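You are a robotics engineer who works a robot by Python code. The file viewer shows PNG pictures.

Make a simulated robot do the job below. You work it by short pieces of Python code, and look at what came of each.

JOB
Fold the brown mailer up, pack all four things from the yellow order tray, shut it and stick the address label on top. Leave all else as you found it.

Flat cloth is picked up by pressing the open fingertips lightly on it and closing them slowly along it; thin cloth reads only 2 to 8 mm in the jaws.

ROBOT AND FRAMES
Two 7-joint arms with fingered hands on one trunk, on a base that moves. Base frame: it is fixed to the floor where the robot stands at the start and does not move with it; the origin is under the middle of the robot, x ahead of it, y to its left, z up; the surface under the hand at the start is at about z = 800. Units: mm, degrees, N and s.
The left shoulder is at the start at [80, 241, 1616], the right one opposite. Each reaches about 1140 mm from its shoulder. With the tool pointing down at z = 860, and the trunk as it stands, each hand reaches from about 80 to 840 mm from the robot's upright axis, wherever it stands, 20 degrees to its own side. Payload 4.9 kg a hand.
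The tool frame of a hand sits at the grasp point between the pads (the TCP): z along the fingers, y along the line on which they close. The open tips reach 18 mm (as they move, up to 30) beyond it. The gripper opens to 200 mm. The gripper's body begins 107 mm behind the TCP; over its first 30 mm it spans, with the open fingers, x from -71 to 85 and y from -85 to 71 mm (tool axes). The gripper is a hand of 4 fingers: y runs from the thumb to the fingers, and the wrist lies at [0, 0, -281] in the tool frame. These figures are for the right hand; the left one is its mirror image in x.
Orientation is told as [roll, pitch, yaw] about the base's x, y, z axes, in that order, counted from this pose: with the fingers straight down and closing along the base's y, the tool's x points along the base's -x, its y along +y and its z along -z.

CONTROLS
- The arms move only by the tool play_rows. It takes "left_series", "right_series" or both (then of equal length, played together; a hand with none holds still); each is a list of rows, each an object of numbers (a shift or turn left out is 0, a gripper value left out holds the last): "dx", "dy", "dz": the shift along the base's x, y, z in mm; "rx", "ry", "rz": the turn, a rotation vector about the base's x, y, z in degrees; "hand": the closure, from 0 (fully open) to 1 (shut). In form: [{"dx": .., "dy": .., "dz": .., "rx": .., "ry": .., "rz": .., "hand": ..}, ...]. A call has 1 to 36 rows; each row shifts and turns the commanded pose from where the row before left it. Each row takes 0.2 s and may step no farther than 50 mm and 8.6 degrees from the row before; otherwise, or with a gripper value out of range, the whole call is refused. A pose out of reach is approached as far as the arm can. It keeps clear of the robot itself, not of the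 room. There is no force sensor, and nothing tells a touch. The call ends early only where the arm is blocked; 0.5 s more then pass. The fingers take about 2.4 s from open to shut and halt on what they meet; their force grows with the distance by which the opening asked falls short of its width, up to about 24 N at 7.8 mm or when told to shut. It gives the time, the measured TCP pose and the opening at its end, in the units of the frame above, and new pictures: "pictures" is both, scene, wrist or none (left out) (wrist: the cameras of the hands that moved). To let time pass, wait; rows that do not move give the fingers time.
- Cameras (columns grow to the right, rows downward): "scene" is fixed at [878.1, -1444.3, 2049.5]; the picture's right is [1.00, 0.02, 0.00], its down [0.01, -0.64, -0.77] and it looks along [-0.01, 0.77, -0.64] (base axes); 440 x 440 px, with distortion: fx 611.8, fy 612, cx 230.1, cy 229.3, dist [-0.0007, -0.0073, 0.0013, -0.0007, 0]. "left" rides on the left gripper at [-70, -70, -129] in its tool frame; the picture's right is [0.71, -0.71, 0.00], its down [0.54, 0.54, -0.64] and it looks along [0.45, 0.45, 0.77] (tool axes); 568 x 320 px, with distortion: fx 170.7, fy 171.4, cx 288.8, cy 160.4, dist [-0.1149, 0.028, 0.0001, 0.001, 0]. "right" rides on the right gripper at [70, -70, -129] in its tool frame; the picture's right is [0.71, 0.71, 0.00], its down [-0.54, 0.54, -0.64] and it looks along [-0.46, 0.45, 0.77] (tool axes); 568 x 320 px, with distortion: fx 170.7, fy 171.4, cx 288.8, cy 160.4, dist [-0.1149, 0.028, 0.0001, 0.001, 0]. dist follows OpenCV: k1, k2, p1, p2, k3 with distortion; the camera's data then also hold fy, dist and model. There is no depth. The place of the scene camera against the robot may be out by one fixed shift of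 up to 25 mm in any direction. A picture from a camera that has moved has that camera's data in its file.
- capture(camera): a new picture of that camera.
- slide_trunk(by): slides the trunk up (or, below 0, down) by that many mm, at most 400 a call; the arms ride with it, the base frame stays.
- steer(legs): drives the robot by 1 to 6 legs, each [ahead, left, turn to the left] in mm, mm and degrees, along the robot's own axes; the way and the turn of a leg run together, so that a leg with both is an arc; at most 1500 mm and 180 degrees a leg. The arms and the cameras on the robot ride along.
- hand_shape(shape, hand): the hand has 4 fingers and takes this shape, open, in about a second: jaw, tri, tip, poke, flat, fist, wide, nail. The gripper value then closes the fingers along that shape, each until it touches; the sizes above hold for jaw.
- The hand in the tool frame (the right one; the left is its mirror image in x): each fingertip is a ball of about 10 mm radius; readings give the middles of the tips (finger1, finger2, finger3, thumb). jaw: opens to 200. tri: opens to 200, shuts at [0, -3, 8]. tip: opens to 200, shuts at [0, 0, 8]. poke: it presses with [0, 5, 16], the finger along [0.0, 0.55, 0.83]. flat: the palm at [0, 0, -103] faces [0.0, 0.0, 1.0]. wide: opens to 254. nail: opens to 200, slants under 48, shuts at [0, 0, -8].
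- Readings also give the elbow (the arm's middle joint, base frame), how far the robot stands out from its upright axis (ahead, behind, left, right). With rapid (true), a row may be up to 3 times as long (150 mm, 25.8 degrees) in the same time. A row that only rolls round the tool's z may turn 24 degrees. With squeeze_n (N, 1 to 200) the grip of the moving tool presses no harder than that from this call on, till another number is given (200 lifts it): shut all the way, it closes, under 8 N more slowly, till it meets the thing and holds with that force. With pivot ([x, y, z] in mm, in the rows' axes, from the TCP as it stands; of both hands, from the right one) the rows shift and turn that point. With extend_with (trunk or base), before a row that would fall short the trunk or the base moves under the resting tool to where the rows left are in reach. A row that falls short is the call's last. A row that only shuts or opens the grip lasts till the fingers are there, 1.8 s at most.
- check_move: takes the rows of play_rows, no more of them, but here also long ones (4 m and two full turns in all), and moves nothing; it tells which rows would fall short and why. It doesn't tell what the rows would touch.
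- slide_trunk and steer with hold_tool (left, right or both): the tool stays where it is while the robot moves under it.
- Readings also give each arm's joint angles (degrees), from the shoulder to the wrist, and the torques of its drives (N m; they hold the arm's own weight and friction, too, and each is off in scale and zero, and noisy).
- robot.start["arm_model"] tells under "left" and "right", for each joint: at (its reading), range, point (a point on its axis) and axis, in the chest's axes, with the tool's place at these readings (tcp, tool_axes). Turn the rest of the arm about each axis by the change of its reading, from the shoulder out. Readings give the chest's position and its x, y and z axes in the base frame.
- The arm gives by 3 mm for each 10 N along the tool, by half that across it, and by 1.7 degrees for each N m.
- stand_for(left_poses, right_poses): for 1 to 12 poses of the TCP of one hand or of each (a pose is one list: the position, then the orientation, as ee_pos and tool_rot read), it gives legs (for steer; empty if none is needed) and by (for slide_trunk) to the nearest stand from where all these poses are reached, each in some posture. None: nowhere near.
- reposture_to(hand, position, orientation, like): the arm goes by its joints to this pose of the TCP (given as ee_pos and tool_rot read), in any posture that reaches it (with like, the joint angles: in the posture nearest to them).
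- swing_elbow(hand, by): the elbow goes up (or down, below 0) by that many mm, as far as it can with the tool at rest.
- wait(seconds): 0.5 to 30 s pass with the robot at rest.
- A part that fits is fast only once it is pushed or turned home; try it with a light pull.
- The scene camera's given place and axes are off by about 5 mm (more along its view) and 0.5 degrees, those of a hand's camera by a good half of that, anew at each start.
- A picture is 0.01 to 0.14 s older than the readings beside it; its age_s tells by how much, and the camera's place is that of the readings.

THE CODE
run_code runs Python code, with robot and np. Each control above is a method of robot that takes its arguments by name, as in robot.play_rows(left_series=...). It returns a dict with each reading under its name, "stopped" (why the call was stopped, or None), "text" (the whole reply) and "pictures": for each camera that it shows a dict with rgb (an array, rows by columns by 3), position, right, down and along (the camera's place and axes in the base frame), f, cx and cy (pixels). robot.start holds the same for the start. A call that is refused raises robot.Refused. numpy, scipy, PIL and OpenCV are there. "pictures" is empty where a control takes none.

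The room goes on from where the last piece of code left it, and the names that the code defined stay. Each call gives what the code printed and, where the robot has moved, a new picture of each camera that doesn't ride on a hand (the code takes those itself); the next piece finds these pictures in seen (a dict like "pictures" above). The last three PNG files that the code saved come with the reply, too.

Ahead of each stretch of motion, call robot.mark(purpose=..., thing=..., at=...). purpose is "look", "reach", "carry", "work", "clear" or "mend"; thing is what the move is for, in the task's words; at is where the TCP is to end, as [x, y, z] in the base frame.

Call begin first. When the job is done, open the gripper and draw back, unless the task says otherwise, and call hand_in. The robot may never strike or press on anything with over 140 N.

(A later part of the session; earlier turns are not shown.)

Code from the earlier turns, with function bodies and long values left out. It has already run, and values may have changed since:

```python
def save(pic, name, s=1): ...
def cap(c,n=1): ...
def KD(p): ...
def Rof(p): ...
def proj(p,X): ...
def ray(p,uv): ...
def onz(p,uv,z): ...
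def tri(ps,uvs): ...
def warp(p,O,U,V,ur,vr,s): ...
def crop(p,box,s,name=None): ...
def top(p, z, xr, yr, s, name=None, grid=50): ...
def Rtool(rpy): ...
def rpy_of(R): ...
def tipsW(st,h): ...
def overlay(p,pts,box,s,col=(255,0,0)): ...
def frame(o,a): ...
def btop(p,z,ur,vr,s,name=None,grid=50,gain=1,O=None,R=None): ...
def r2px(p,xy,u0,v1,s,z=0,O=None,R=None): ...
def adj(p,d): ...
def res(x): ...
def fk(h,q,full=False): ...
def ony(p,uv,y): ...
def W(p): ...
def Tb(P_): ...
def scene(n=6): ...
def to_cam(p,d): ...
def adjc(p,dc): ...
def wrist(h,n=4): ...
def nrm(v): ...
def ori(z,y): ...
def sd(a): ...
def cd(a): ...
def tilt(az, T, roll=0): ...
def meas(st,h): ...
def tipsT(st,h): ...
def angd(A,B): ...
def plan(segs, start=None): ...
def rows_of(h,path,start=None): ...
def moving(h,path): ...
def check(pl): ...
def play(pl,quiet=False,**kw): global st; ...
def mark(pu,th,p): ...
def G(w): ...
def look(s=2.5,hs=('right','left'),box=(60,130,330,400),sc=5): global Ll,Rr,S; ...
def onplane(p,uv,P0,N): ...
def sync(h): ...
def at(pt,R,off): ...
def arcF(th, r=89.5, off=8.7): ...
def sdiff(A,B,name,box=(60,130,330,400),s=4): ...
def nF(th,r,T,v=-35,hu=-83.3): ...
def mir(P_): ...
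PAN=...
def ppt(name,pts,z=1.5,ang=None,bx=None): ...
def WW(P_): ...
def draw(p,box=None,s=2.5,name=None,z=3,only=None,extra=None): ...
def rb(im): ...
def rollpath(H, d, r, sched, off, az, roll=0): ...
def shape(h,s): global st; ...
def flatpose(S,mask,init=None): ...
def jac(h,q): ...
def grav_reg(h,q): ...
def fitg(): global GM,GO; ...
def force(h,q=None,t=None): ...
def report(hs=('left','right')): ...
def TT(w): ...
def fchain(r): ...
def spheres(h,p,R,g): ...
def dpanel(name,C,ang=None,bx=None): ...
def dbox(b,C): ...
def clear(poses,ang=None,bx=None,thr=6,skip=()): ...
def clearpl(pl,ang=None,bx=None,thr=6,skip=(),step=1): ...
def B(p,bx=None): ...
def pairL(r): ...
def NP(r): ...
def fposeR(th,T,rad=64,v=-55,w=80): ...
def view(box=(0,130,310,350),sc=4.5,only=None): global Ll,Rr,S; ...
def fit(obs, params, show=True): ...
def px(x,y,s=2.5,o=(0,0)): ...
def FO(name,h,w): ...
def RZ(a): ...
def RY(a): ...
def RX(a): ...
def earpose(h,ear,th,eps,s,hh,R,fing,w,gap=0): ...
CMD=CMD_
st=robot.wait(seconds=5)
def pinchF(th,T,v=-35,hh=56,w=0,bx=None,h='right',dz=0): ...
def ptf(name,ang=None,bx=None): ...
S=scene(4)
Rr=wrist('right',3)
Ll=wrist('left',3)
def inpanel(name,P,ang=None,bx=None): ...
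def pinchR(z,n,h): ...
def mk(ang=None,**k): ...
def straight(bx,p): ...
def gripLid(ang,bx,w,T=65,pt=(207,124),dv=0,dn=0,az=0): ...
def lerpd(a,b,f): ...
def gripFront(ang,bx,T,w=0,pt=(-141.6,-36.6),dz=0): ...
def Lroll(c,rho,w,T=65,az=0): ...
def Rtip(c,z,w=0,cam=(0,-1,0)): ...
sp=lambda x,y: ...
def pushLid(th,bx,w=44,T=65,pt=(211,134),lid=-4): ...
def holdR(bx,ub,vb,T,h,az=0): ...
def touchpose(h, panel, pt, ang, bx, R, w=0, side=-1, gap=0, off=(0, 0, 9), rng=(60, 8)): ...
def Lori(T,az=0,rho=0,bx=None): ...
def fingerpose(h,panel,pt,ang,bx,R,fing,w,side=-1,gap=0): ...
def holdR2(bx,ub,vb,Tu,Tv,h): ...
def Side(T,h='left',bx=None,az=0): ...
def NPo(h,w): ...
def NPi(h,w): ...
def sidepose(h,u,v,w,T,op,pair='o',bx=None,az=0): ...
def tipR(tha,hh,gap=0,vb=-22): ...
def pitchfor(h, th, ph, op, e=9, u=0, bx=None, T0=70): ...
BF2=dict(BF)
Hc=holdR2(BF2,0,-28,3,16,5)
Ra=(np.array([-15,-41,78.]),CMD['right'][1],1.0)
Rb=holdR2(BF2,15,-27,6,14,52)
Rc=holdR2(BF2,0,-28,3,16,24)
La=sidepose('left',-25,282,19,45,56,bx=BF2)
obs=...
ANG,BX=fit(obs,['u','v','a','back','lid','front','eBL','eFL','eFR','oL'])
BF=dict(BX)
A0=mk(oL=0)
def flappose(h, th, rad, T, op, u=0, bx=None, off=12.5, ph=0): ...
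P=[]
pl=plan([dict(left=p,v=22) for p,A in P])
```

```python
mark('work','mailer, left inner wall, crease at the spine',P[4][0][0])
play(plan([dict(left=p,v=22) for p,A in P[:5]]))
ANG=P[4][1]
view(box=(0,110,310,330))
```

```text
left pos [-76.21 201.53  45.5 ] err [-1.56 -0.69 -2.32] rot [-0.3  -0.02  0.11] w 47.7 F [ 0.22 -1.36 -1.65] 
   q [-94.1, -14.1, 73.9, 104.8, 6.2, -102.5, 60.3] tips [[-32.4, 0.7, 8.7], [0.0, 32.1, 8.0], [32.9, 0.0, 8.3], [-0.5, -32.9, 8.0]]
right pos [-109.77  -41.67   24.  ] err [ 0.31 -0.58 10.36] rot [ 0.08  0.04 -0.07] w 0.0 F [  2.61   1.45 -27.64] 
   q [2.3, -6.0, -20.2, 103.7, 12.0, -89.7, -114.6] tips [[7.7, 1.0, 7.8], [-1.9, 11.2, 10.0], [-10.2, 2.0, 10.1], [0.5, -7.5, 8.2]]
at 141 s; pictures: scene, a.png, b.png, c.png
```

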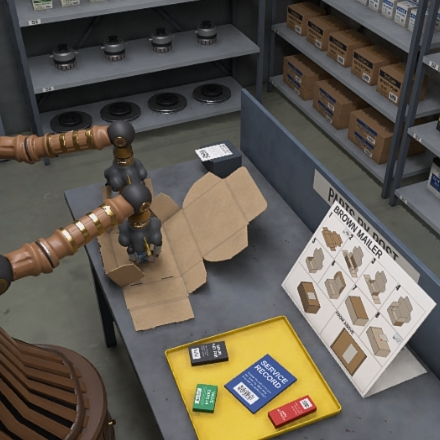

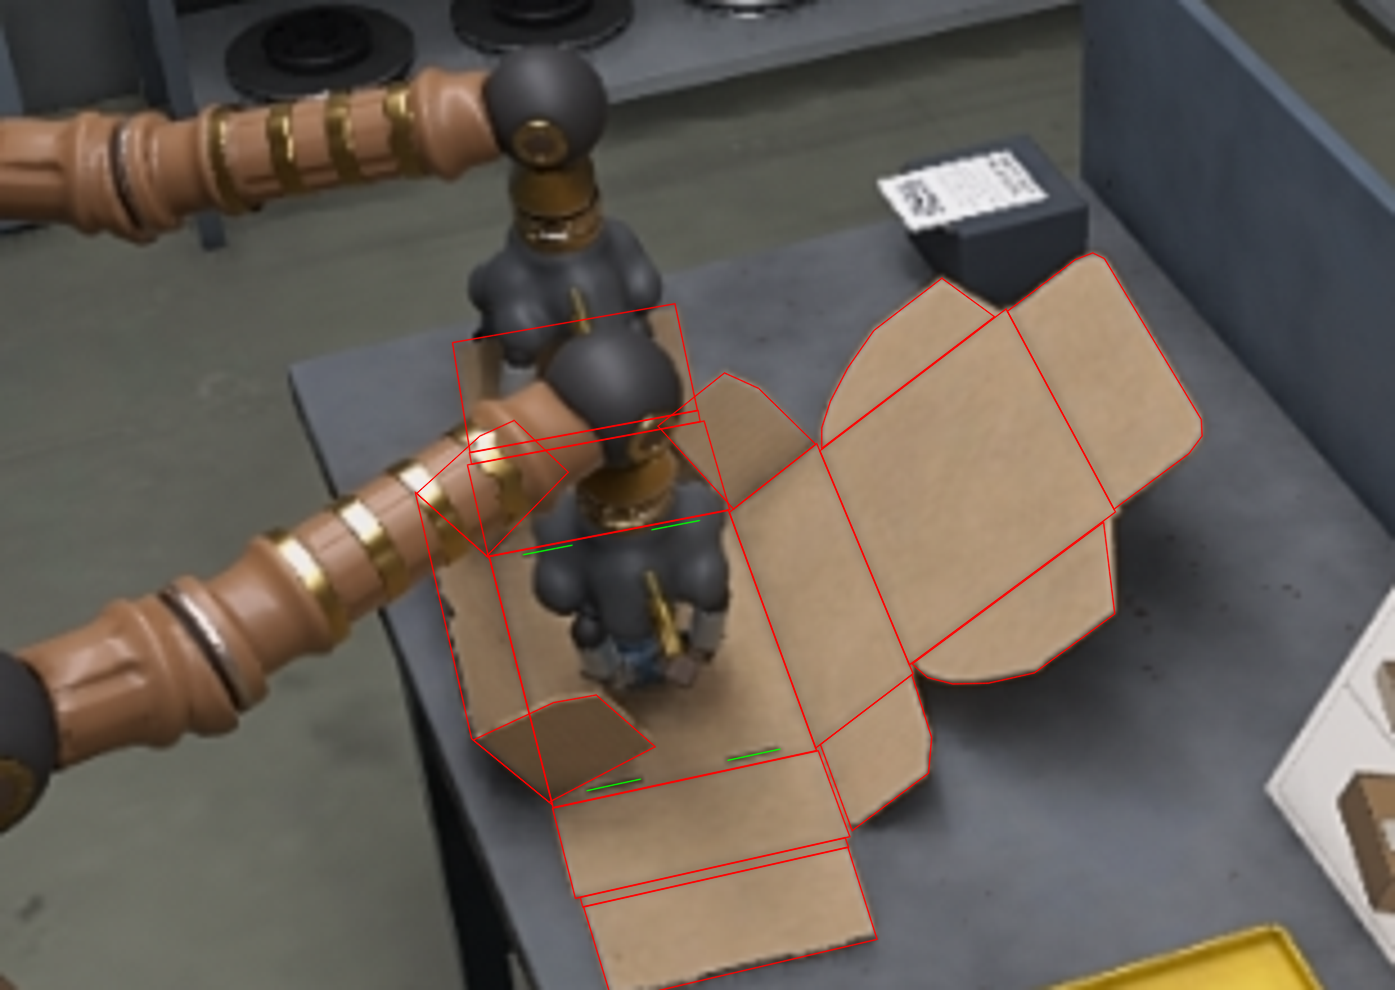

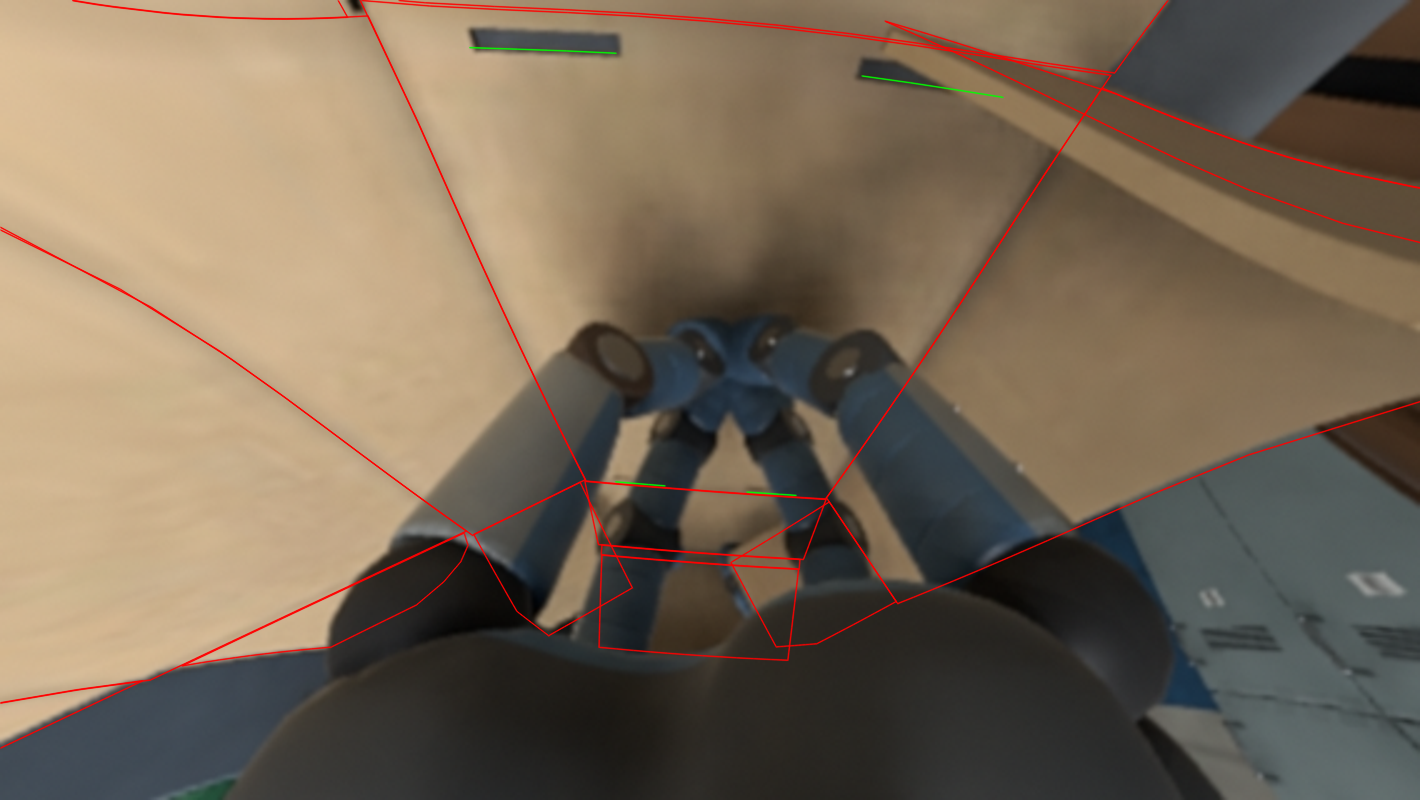

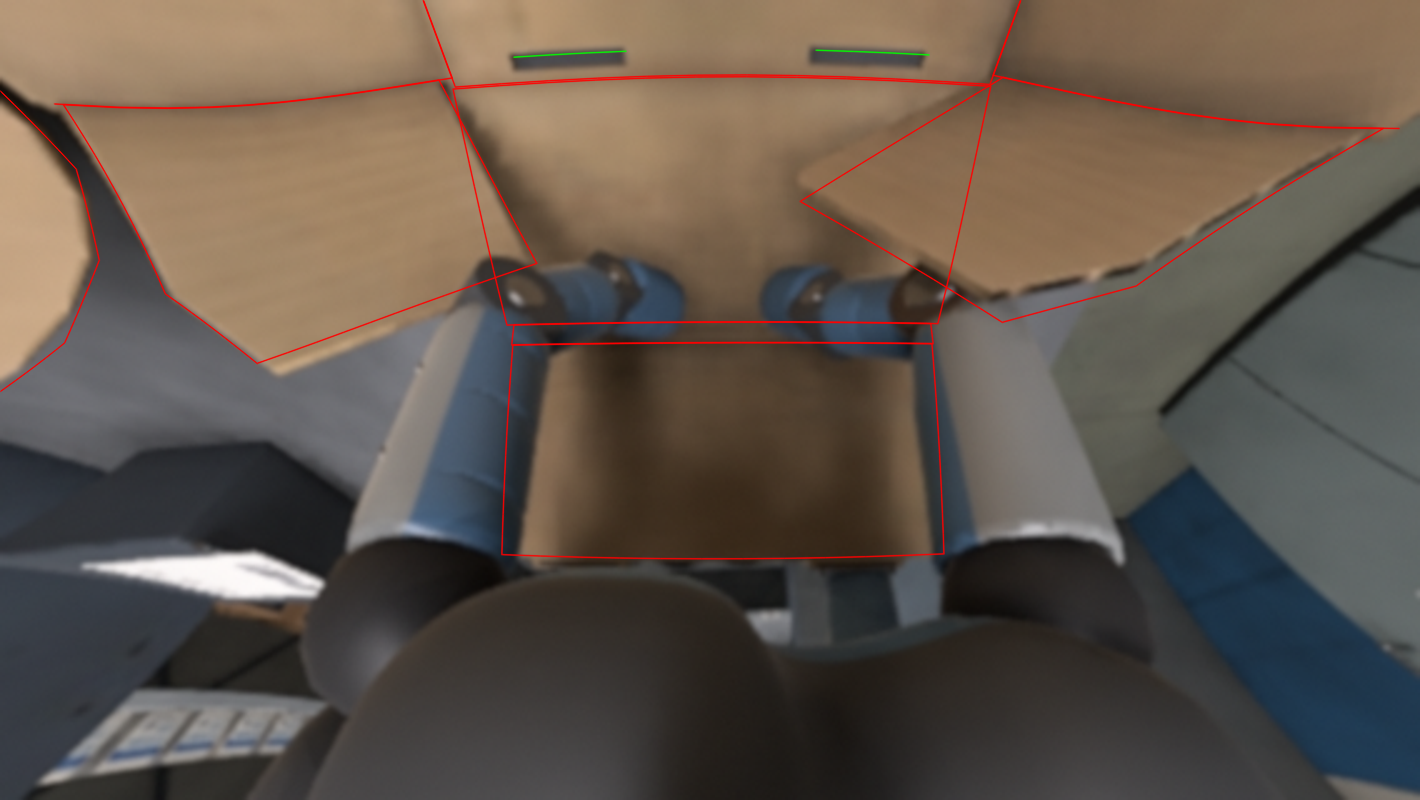

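```python
Q=[((238,42),-10,60,(12,50)),((226,33),20,90,(20,24)),((203,45),45,125,(42,22)),((172,62),63,150,(66,22)),((146,66),77,160,(88,18)),((135,66),80,160,(97,14))]
QP=[]
for (v_,w_),T,op,(th,ph) in Q:
    p=sidepose('left',0,v_,w_,T,op,'o',BF); A=mk(A0,oL=th,sL=ph,eBL=max(67,th+3),eFL=max(72,th+3)); QP.append((p,A))
    print(T,p[0].round(0),clear({'left':p,'right':CMD['right']},A,BF,thr=5,skip=('base',)))
pl=plan([dict(left=p,v=22) for p,A in P[5:]]+[dict(left=p,v=30) for p,A in QP]); check(pl)
```

```text
-10 [-76. 192.  47.] ['l:th1-eFL -10', 'l:f11-eBL -10', 'l:f21-iL -8', 'r:f1tip-table -8']
20 [-78. 176.  56.] ['l:th1-eFL -10', 'l:f12-eBL -4', 'l:f3tip-sL 2', 'l:f20-iL -9', 'r:f1tip-table -8']
45 [-80. 156.  89.] ['l:f2tip-oL 4', 'l:f2tip-sL 4', 'r:f1tip-table -8']
63 [-82. 136. 121.] ['l:f2tip-oL 2', 'l:f2tip-sL 4', 'r:f1tip-table -8']
77 [-84. 124. 132.] ['l:f3tip-oL 2', 'r:f1tip-table -8']
80 [-85. 116. 132.] ['l:f3tip-oL 2', 'r:f1tip-table -8']
left 21 rows: every row is in reach
left fingertips at the last pose, as now bent (base frame): [[600.0, 62.0, 950.0], [598.0, 70.0, 906.0], [553.0, 56.0, 906.0], [556.0, 48.0, 952.0]]
at 141 s; pictures: scene
```

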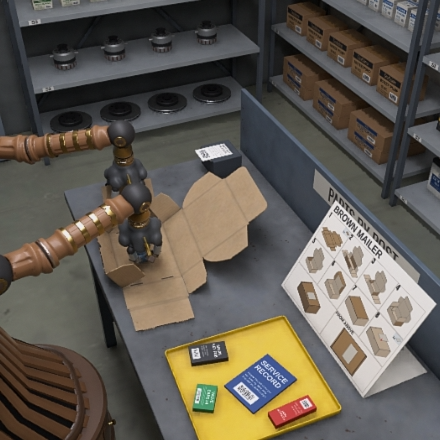

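```python
Q=[((243,42),-5,46,(13,45)),((236,28),28,50,(15,24)),((214,38),50,88,(32,24)),((178,60),65,145,(62,22)),((146,66),77,160,(88,18)),((135,66),80,160,(97,14))]
QP=[]
for (v_,w_),T,op,(th,ph) in Q:
    p=sidepose('left',0,v_,w_,T,op,'o',BF); A=mk(A0,oL=th,sL=ph,eBL=max(67,th+3),eFL=max(72,th+3)); QP.append((p,A))
    print(T,p[0].round(0),clear({'left':p,'right':CMD['right']},A,BF,thr=3,skip=('base',)))
mark('work','mailer, left inner wall, crease at the spine',P[-1][0][0])
play(plan([dict(left=p,v=22) for p,A in P[5:]]))
Lc=wrist('left',2); ANG=P[-1][1]; draw(Lc,name='d.png',z=1.5)
mark('work','mailer, left outer wall, raise',QP[3][0][0])
play(plan([dict(left=p,v=30) for p,A in QP[:4]]))
ANG=QP[3][1]
view(box=(0,90,310,310))
```

```text
-5 [-75. 203.  50.] ['l:th0-eFL -3', 'l:f21-iL -3', 'r:f1tip-table -8']
28 [-75. 201.  49.] ['l:f3tip-iL -0', 'r:f1tip-table -8']
50 [-77. 179.  74.] ['r:f1tip-table -8']
65 [-81. 145. 118.] ['l:f3tip-oL 3', 'r:f1tip-table -8']
77 [-84. 124. 132.] ['l:f3tip-oL 2', 'r:f1tip-table -8']
80 [-85. 116. 132.] ['l:f3tip-oL 2', 'r:f1tip-table -8']
left pos [-76.9  197.56  46.3 ] err [-1.83 -1.01 -2.72] rot [-0.61  0.14 -0.12] w 47.1 F [-0.43 -0.29 -1.55] 
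   q [-90.8, -1.1, 67.3, 97.0, -30.9, -104.8, 56.1] tips [[-35.2, -0.1, 8.0], [0.0, 32.1, 8.0], [34.2, 0.7, 7.1], [-0.5, -32.9, 8.0]]
right pos [-109.72  -41.8    24.  ] err [ 0.36 -0.71 10.36] rot [ 0.28 -0.04 -0.05] w 0.0 F [  1.72  -0.78 -23.78] 
   q [2.3, -6.0, -20.2, 103.7, 12.0, -89.6, -114.6] tips [[7.0, 0.8, 7.5], [-1.9, 11.2, 10.0], [-10.2, 2.0, 10.1], [0.5, -7.5, 8.2]]
left pos [-82.68 144.3  116.6 ] err [-1.32 -0.23 -1.65] rot [ 0.03  0.05 -0.01] w 145.4 F [-0.42 -1.54  1.03] 
   q [5.7, 4.8, 16.7, 84.6, 60.2, -115.4, 31.3] tips [[-80.8, -0.4, 9.4], [0.0, 90.2, 7.3], [89.9, -0.9, 6.6], [0.3, -81.7, 7.5]]
right pos [-109.67  -41.71   24.  ] err [ 0.4  -0.62 10.36] rot [ 0.15 -0.03 -0.07] w 0.0 F [  2.26   1.25 -25.29] 
   q [2.3, -6.1, -20.2, 103.8, 12.0, -89.7, -114.6] tips [[7.0, 0.8, 7.5], [-1.9, 11.2, 10.0], [-10.2, 2.0, 10.1], [0.5, -7.5, 8.2]]
at 147 s; pictures: scene, a.png, b.png, c.png
```

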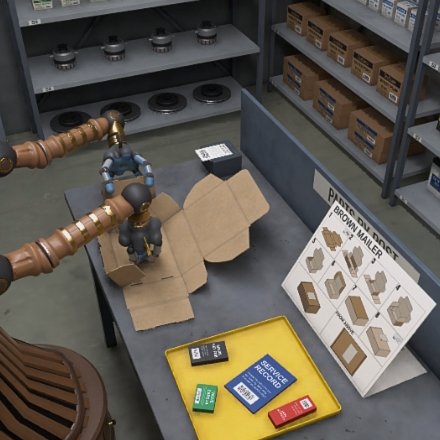

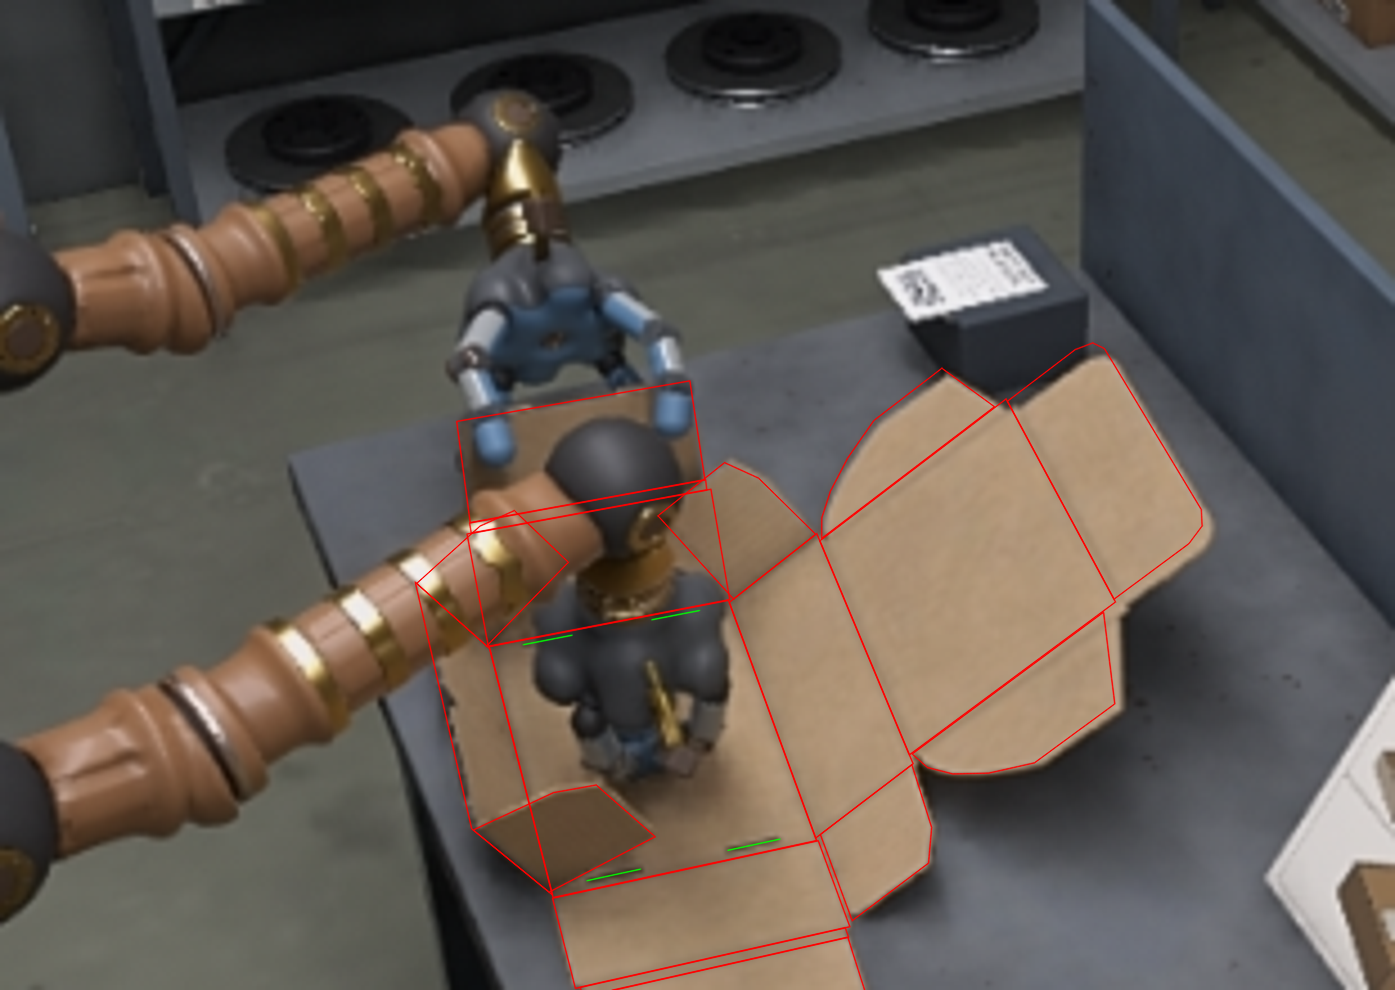

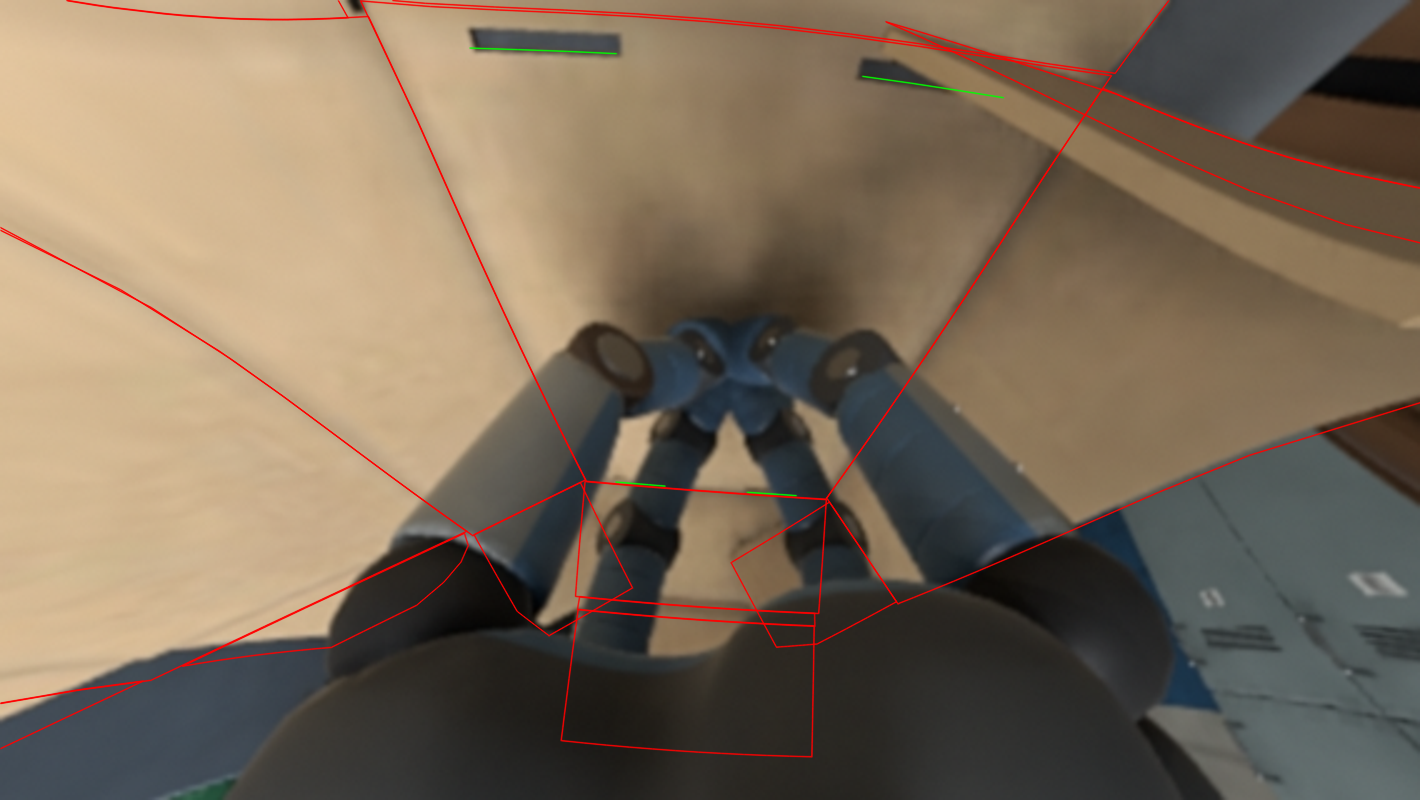

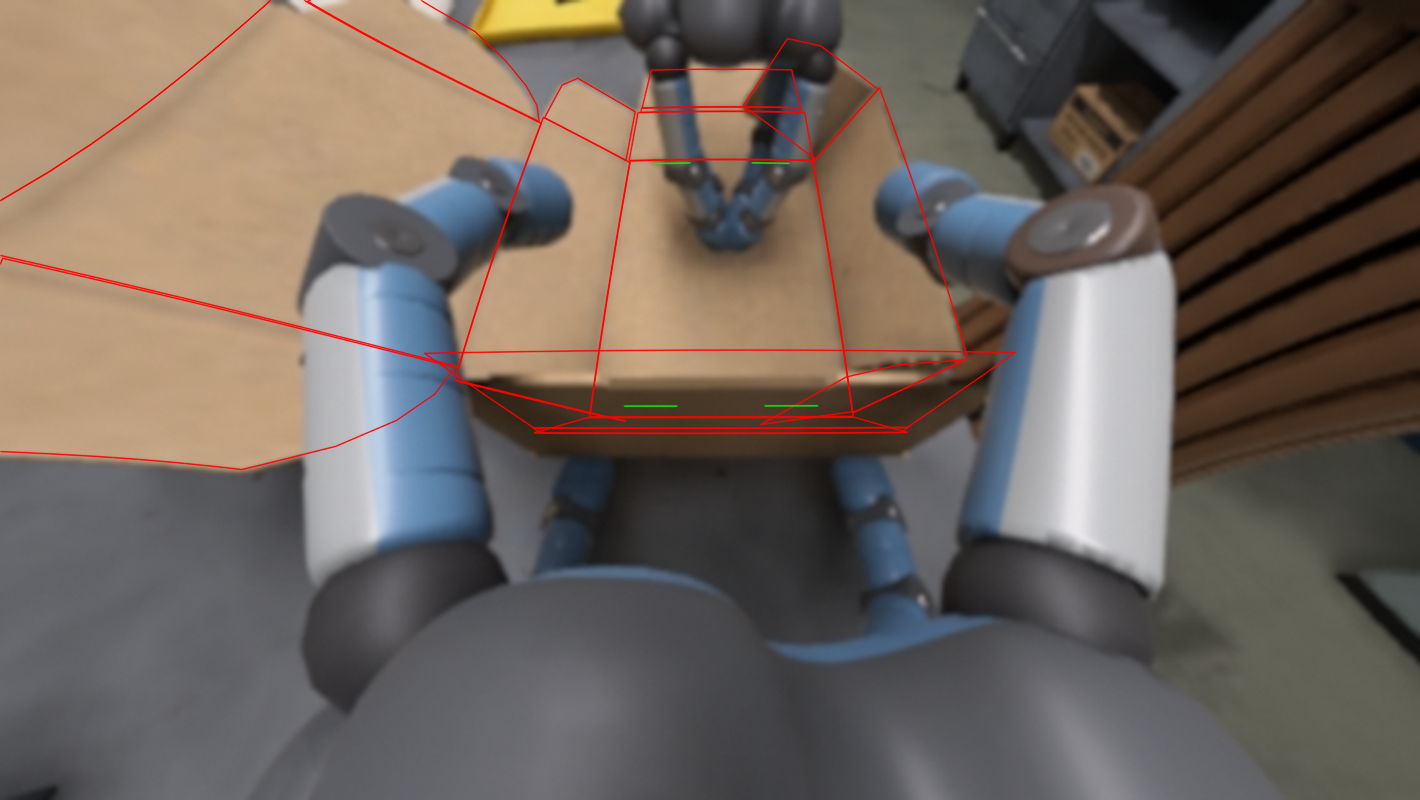

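```python
sp=lambda x,y: px(x,y,4.5,(0,90))
obs=[(Ll,'iL',((-81,301),(81,301)),px(720,380)),(Ll,'oL',((-87,212.5),(87,212.5)),px(720,452)),(S,'iL',(-81,301),sp(457,431)),(S,'dR',(305,-194),sp(1125,705))]
ANG,_=fit(obs,['oL','sL','back'])
A0['back']=ANG['back']
pa=sidepose('left',0,148,66,76,156,'o',BF); pb=sidepose('left',0,131,66,78,156,'o',BF)
pl=plan([dict(left=pa,v=20),dict(left=pb,v=12)]); check(pl)
mark('work','mailer, left outer wall, raise',pb[0])
play(pl)
ANG=mk(oL=95,sL=22,eBL=100,eFL=100)
view(box=(0,90,310,310))
```

```text
{'oL': np.float64(55.2), 'sL': np.float64(30.1), 'back': np.float64(32.9)} res [-0.2  0.4  2.1 -0.4  0.  -0.6  1.1  0.8]
left 4 rows: every row is in reach
left fingertips at the last pose, as now bent (base frame): [[638.0, 59.0, 983.0], [636.0, 87.0, 864.0], [513.0, 47.0, 864.0], [527.0, 24.0, 983.0]]
left pos [-85.24 112.2  127.2 ] err [ 0.12  2.15 -3.33] rot [ 0.17 -0.1  -0.09] w 157.8 F [-0.62 -3.47  1.28] 
   q [10.5, 5.1, 10.1, 77.3, 72.0, -114.0, 30.6] tips [[-86.9, -0.6, 9.0], [-0.1, 89.0, 8.9], [88.2, -0.1, 7.8], [0.0, -86.7, 8.5]]
right pos [-109.67  -41.71   24.  ] err [ 0.4  -0.62 10.36] rot [ 0.15 -0.03 -0.07] w 0.0 F [  2.31   2.25 -27.1 ] 
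   q [2.3, -6.1, -20.2, 103.7, 11.9, -89.6, -114.6] tips [[7.0, 0.8, 7.5], [-1.9, 11.2, 10.0], [-10.2, 2.0, 10.1], [0.5, -7.5, 8.2]]
at 148 s; pictures: scene, a.png, b.png, c.png
```

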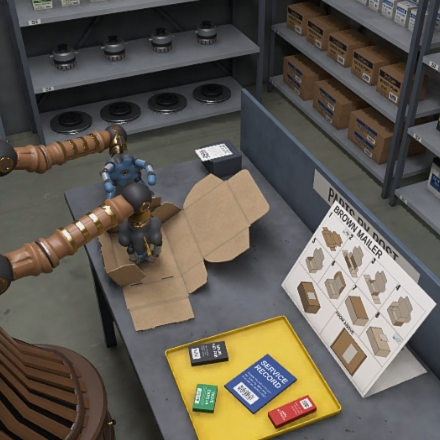

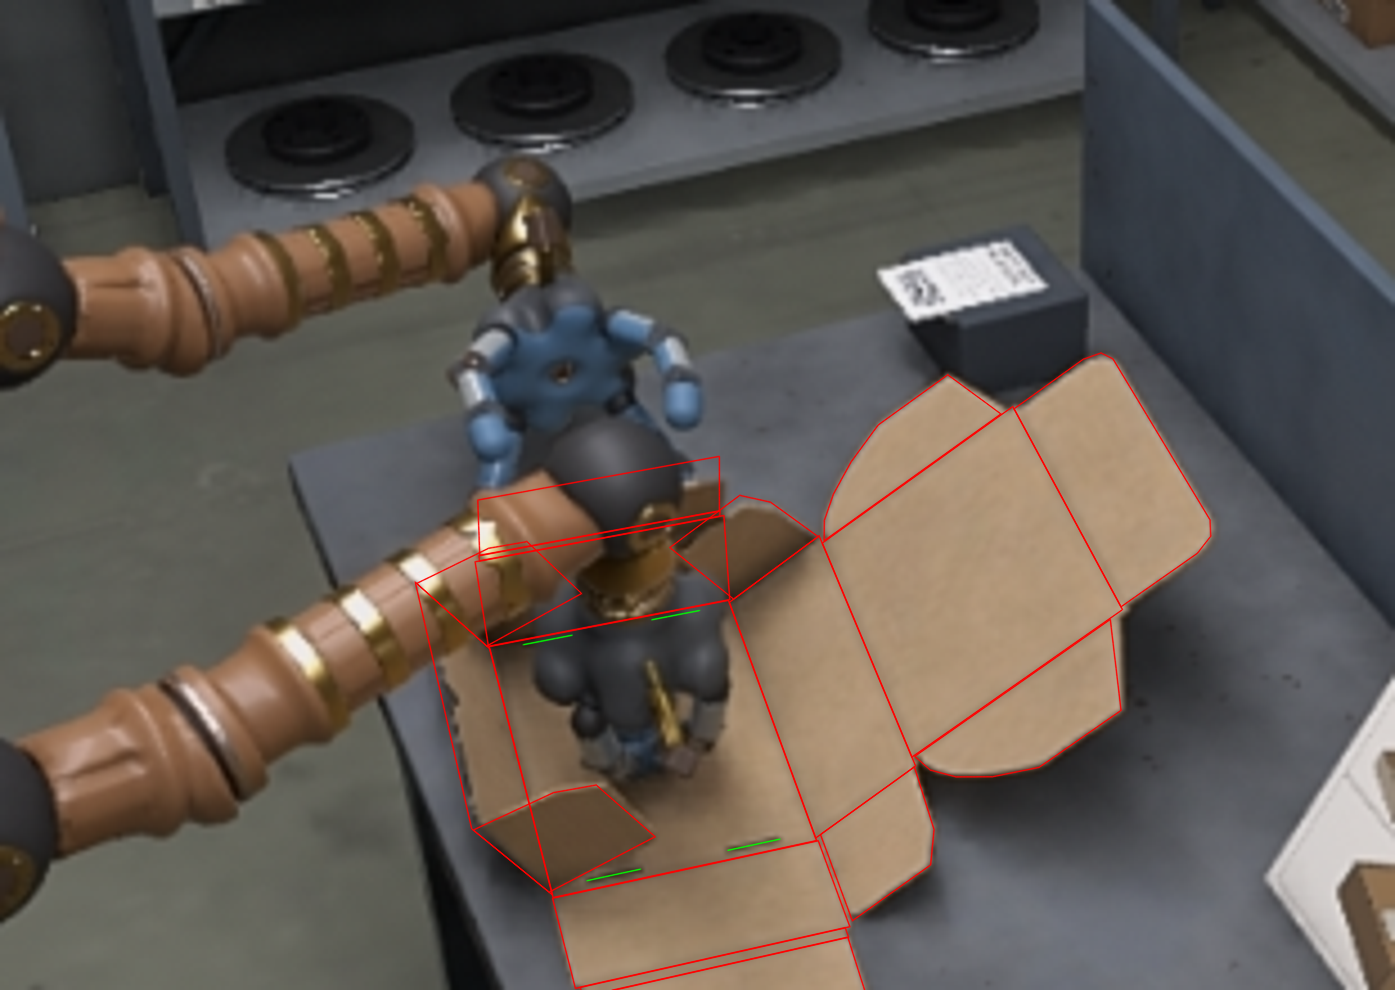

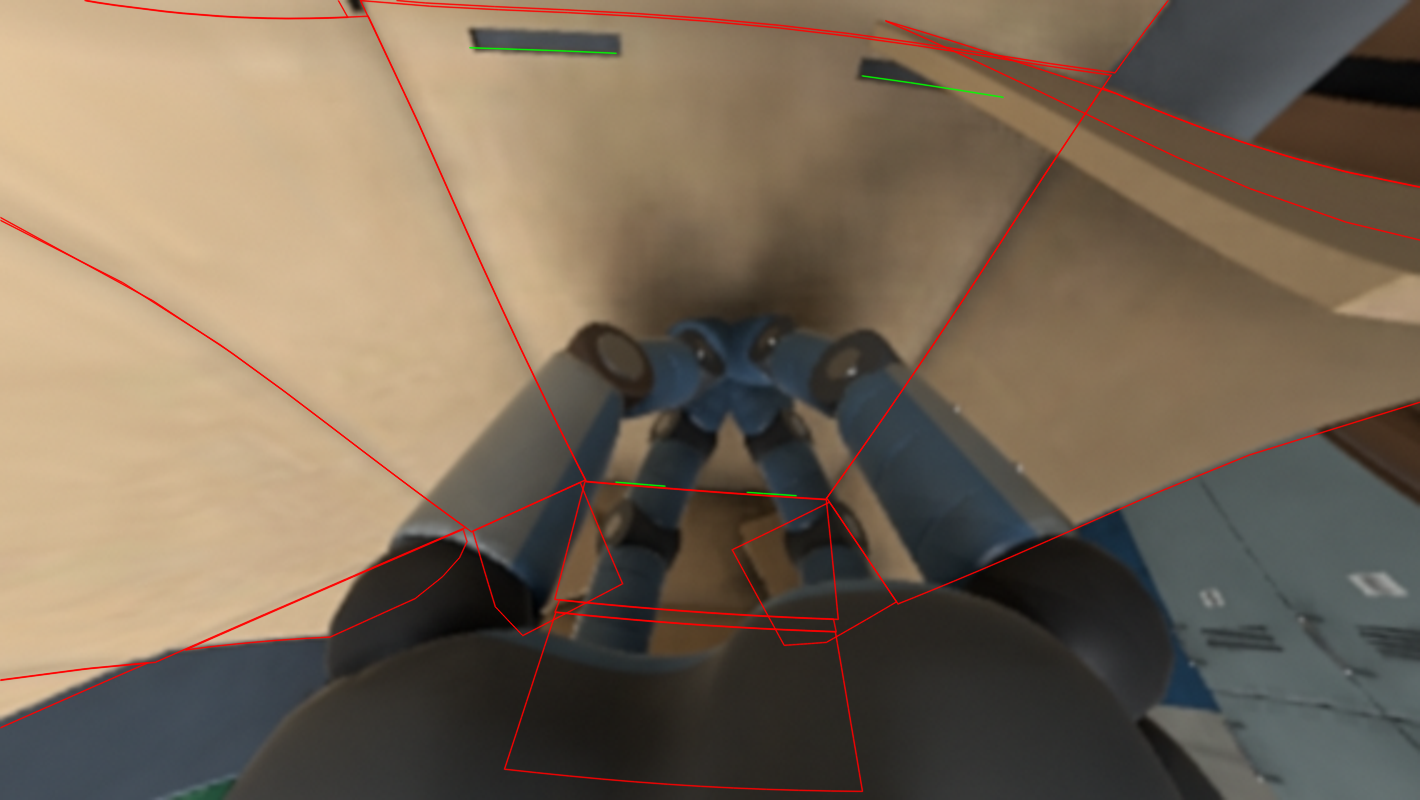

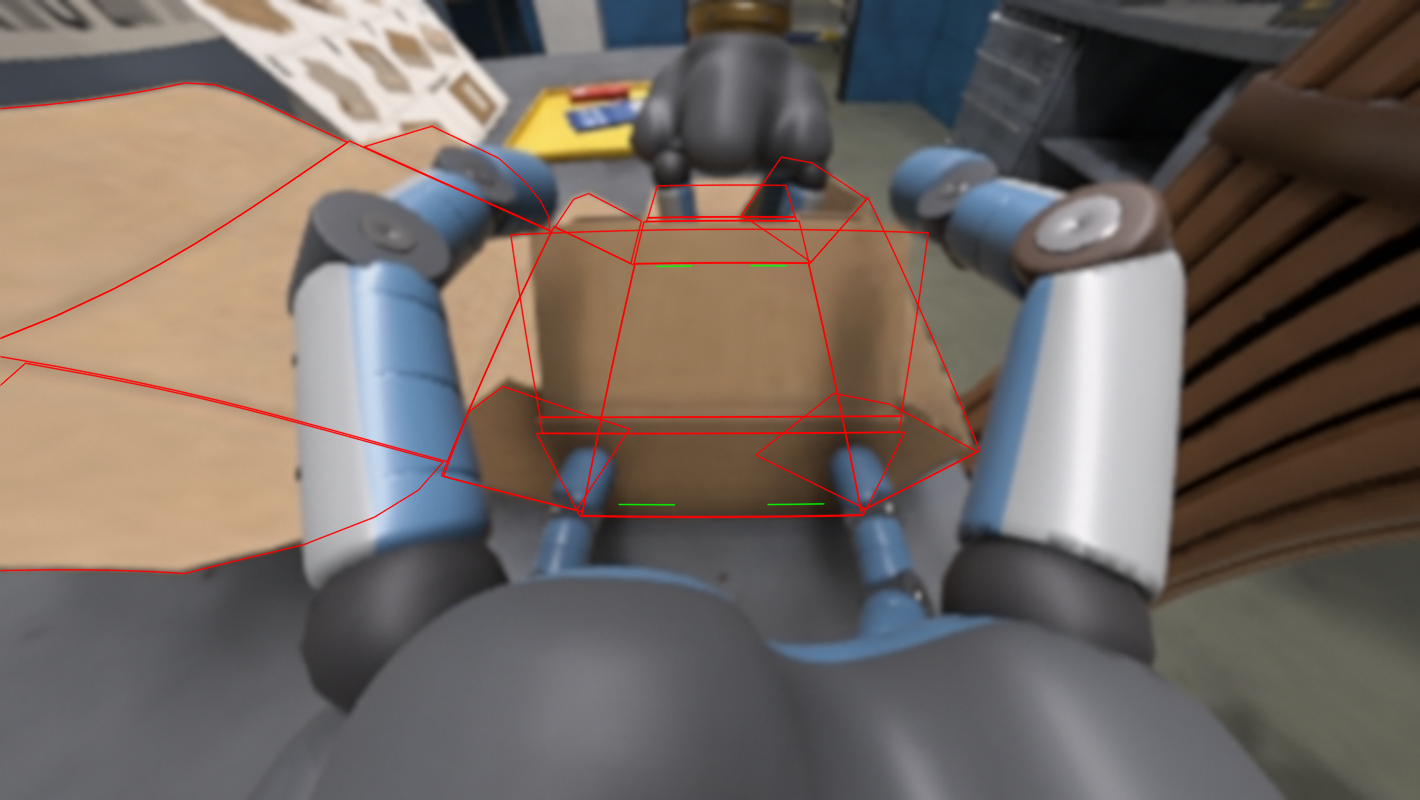

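```python
b0=dict(u=0,v=0,a=0,p=0,r=0,w=0)
def squeeze(h,th,p1,p2,rad,d,bx=None,u=0,pre=(0,0),ang=None):
    S_='L' if h=='left' else 'R'; s=1 if h=='left' else -1
    A=mk(ang,**{'o'+S_:th,'s'+S_:p1,'i'+S_:p2})
    o=ppt('o'+S_,[(u,s*(131+rad))],1.5-12+pre[0],A,b0)[0]; i=ppt('i'+S_,[(u,s*(212.5+d))],1.5-12+pre[1],A,b0)[0]
    D=np.linalg.norm(o-i); T=np.degrees(np.arctan2(i[2]-o[2],s*(o[1]-i[1]))); op=2*(D/np.sqrt(2)-10)
    return sidepose(h,u,o[1],o[2],T,op,'o',bx),A,T,op
obs=[(Ll,'iL',(81,301),px(528,222)),(Ll,'iL',(-81,301),px(915,222)),(S,'iL',(81,301),sp(720,481)),(Ll,'oL',((-87,212.5),(87,212.5)),px(720,428)),(S,'eBL',(152,210),sp(738,507)),(Ll,'eBL',(152,210),px(508,379))]
ANG,_=fit(obs,['oL','sL','eBL'])
SQ=[]
for th,p1,rad,d,pre in ((96,38,64,70,(3,0)),(94,48,62,68,(2,1)),(92,60,59,66,(2,3))):
    p,A,T,op=squeeze('left',th,p1,0,rad,d,BF,pre=pre); SQ.append((p,A)); print(round(T),round(op),p[0].round(0),clear({'left':p,'right':CMD['right']},A,BF,thr=3,skip=('base','table')))
pl=plan([dict(left=p,v=14,w=6) for p,A in SQ]); check(pl)
mark('work','mailer, left inner wall, roll over',SQ[-1][0][0])
play(pl)
ANG=mk(SQ[-1][1],eBL=115,eFL=113)
view(box=(0,90,310,310))
```

```text
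{'oL': np.float64(98.8), 'sL': np.float64(25.3), 'eBL': np.float64(104.4)} res [ 1.8  0.1  1.1  1.1 -1.2  0.8  1.  -0.9 -0.8 -1.7  1.1 -0.9 -0.8 -0.8 -0.8  0.3]
56 108 [-87.  99. 110.] ['l:f3tip-oL -1', 'l:f1tip-iL 3']
50 108 [-87.  98. 106.] ['l:f3tip-oL -0', 'l:f1tip-iL 2']
43 106 [-87.  96.  99.] ['l:f2tip-oL -0', 'l:f1tip-iL -0']
left 7 rows: every row is in reach
left fingertips at the last pose, as now bent (base frame): [[655.0, 18.0, 933.0], [629.0, 105.0, 848.0], [509.0, 66.0, 848.0], [538.0, -19.0, 933.0]]
left pos [-87.49  96.32  96.  ] err [-0.53  0.05 -3.17] rot [ 0.04 -0.17  0.11] w 98.2 F [ 0.36 -1.31 -1.82] 
   q [4.5, -0.9, 3.8, 99.8, 43.8, -106.3, 40.4] tips [[-55.5, -0.4, 6.9], [0.0, 57.3, 7.2], [57.3, 0.3, 7.7], [0.0, -59.9, 7.7]]
right pos [-109.58  -41.75   23.9 ] err [ 0.49 -0.66 10.26] rot [ 0.15 -0.03 -0.07] w 0.0 F [  2.03   1.29 -26.91] 
   q [2.3, -6.0, -20.2, 103.6, 12.0, -89.6, -114.6] tips [[7.0, 0.8, 7.5], [-1.9, 11.2, 10.0], [-10.2, 2.0, 10.1], [0.5, -7.5, 8.2]]
at 150 s; pictures: scene, a.png, b.png, c.png
```

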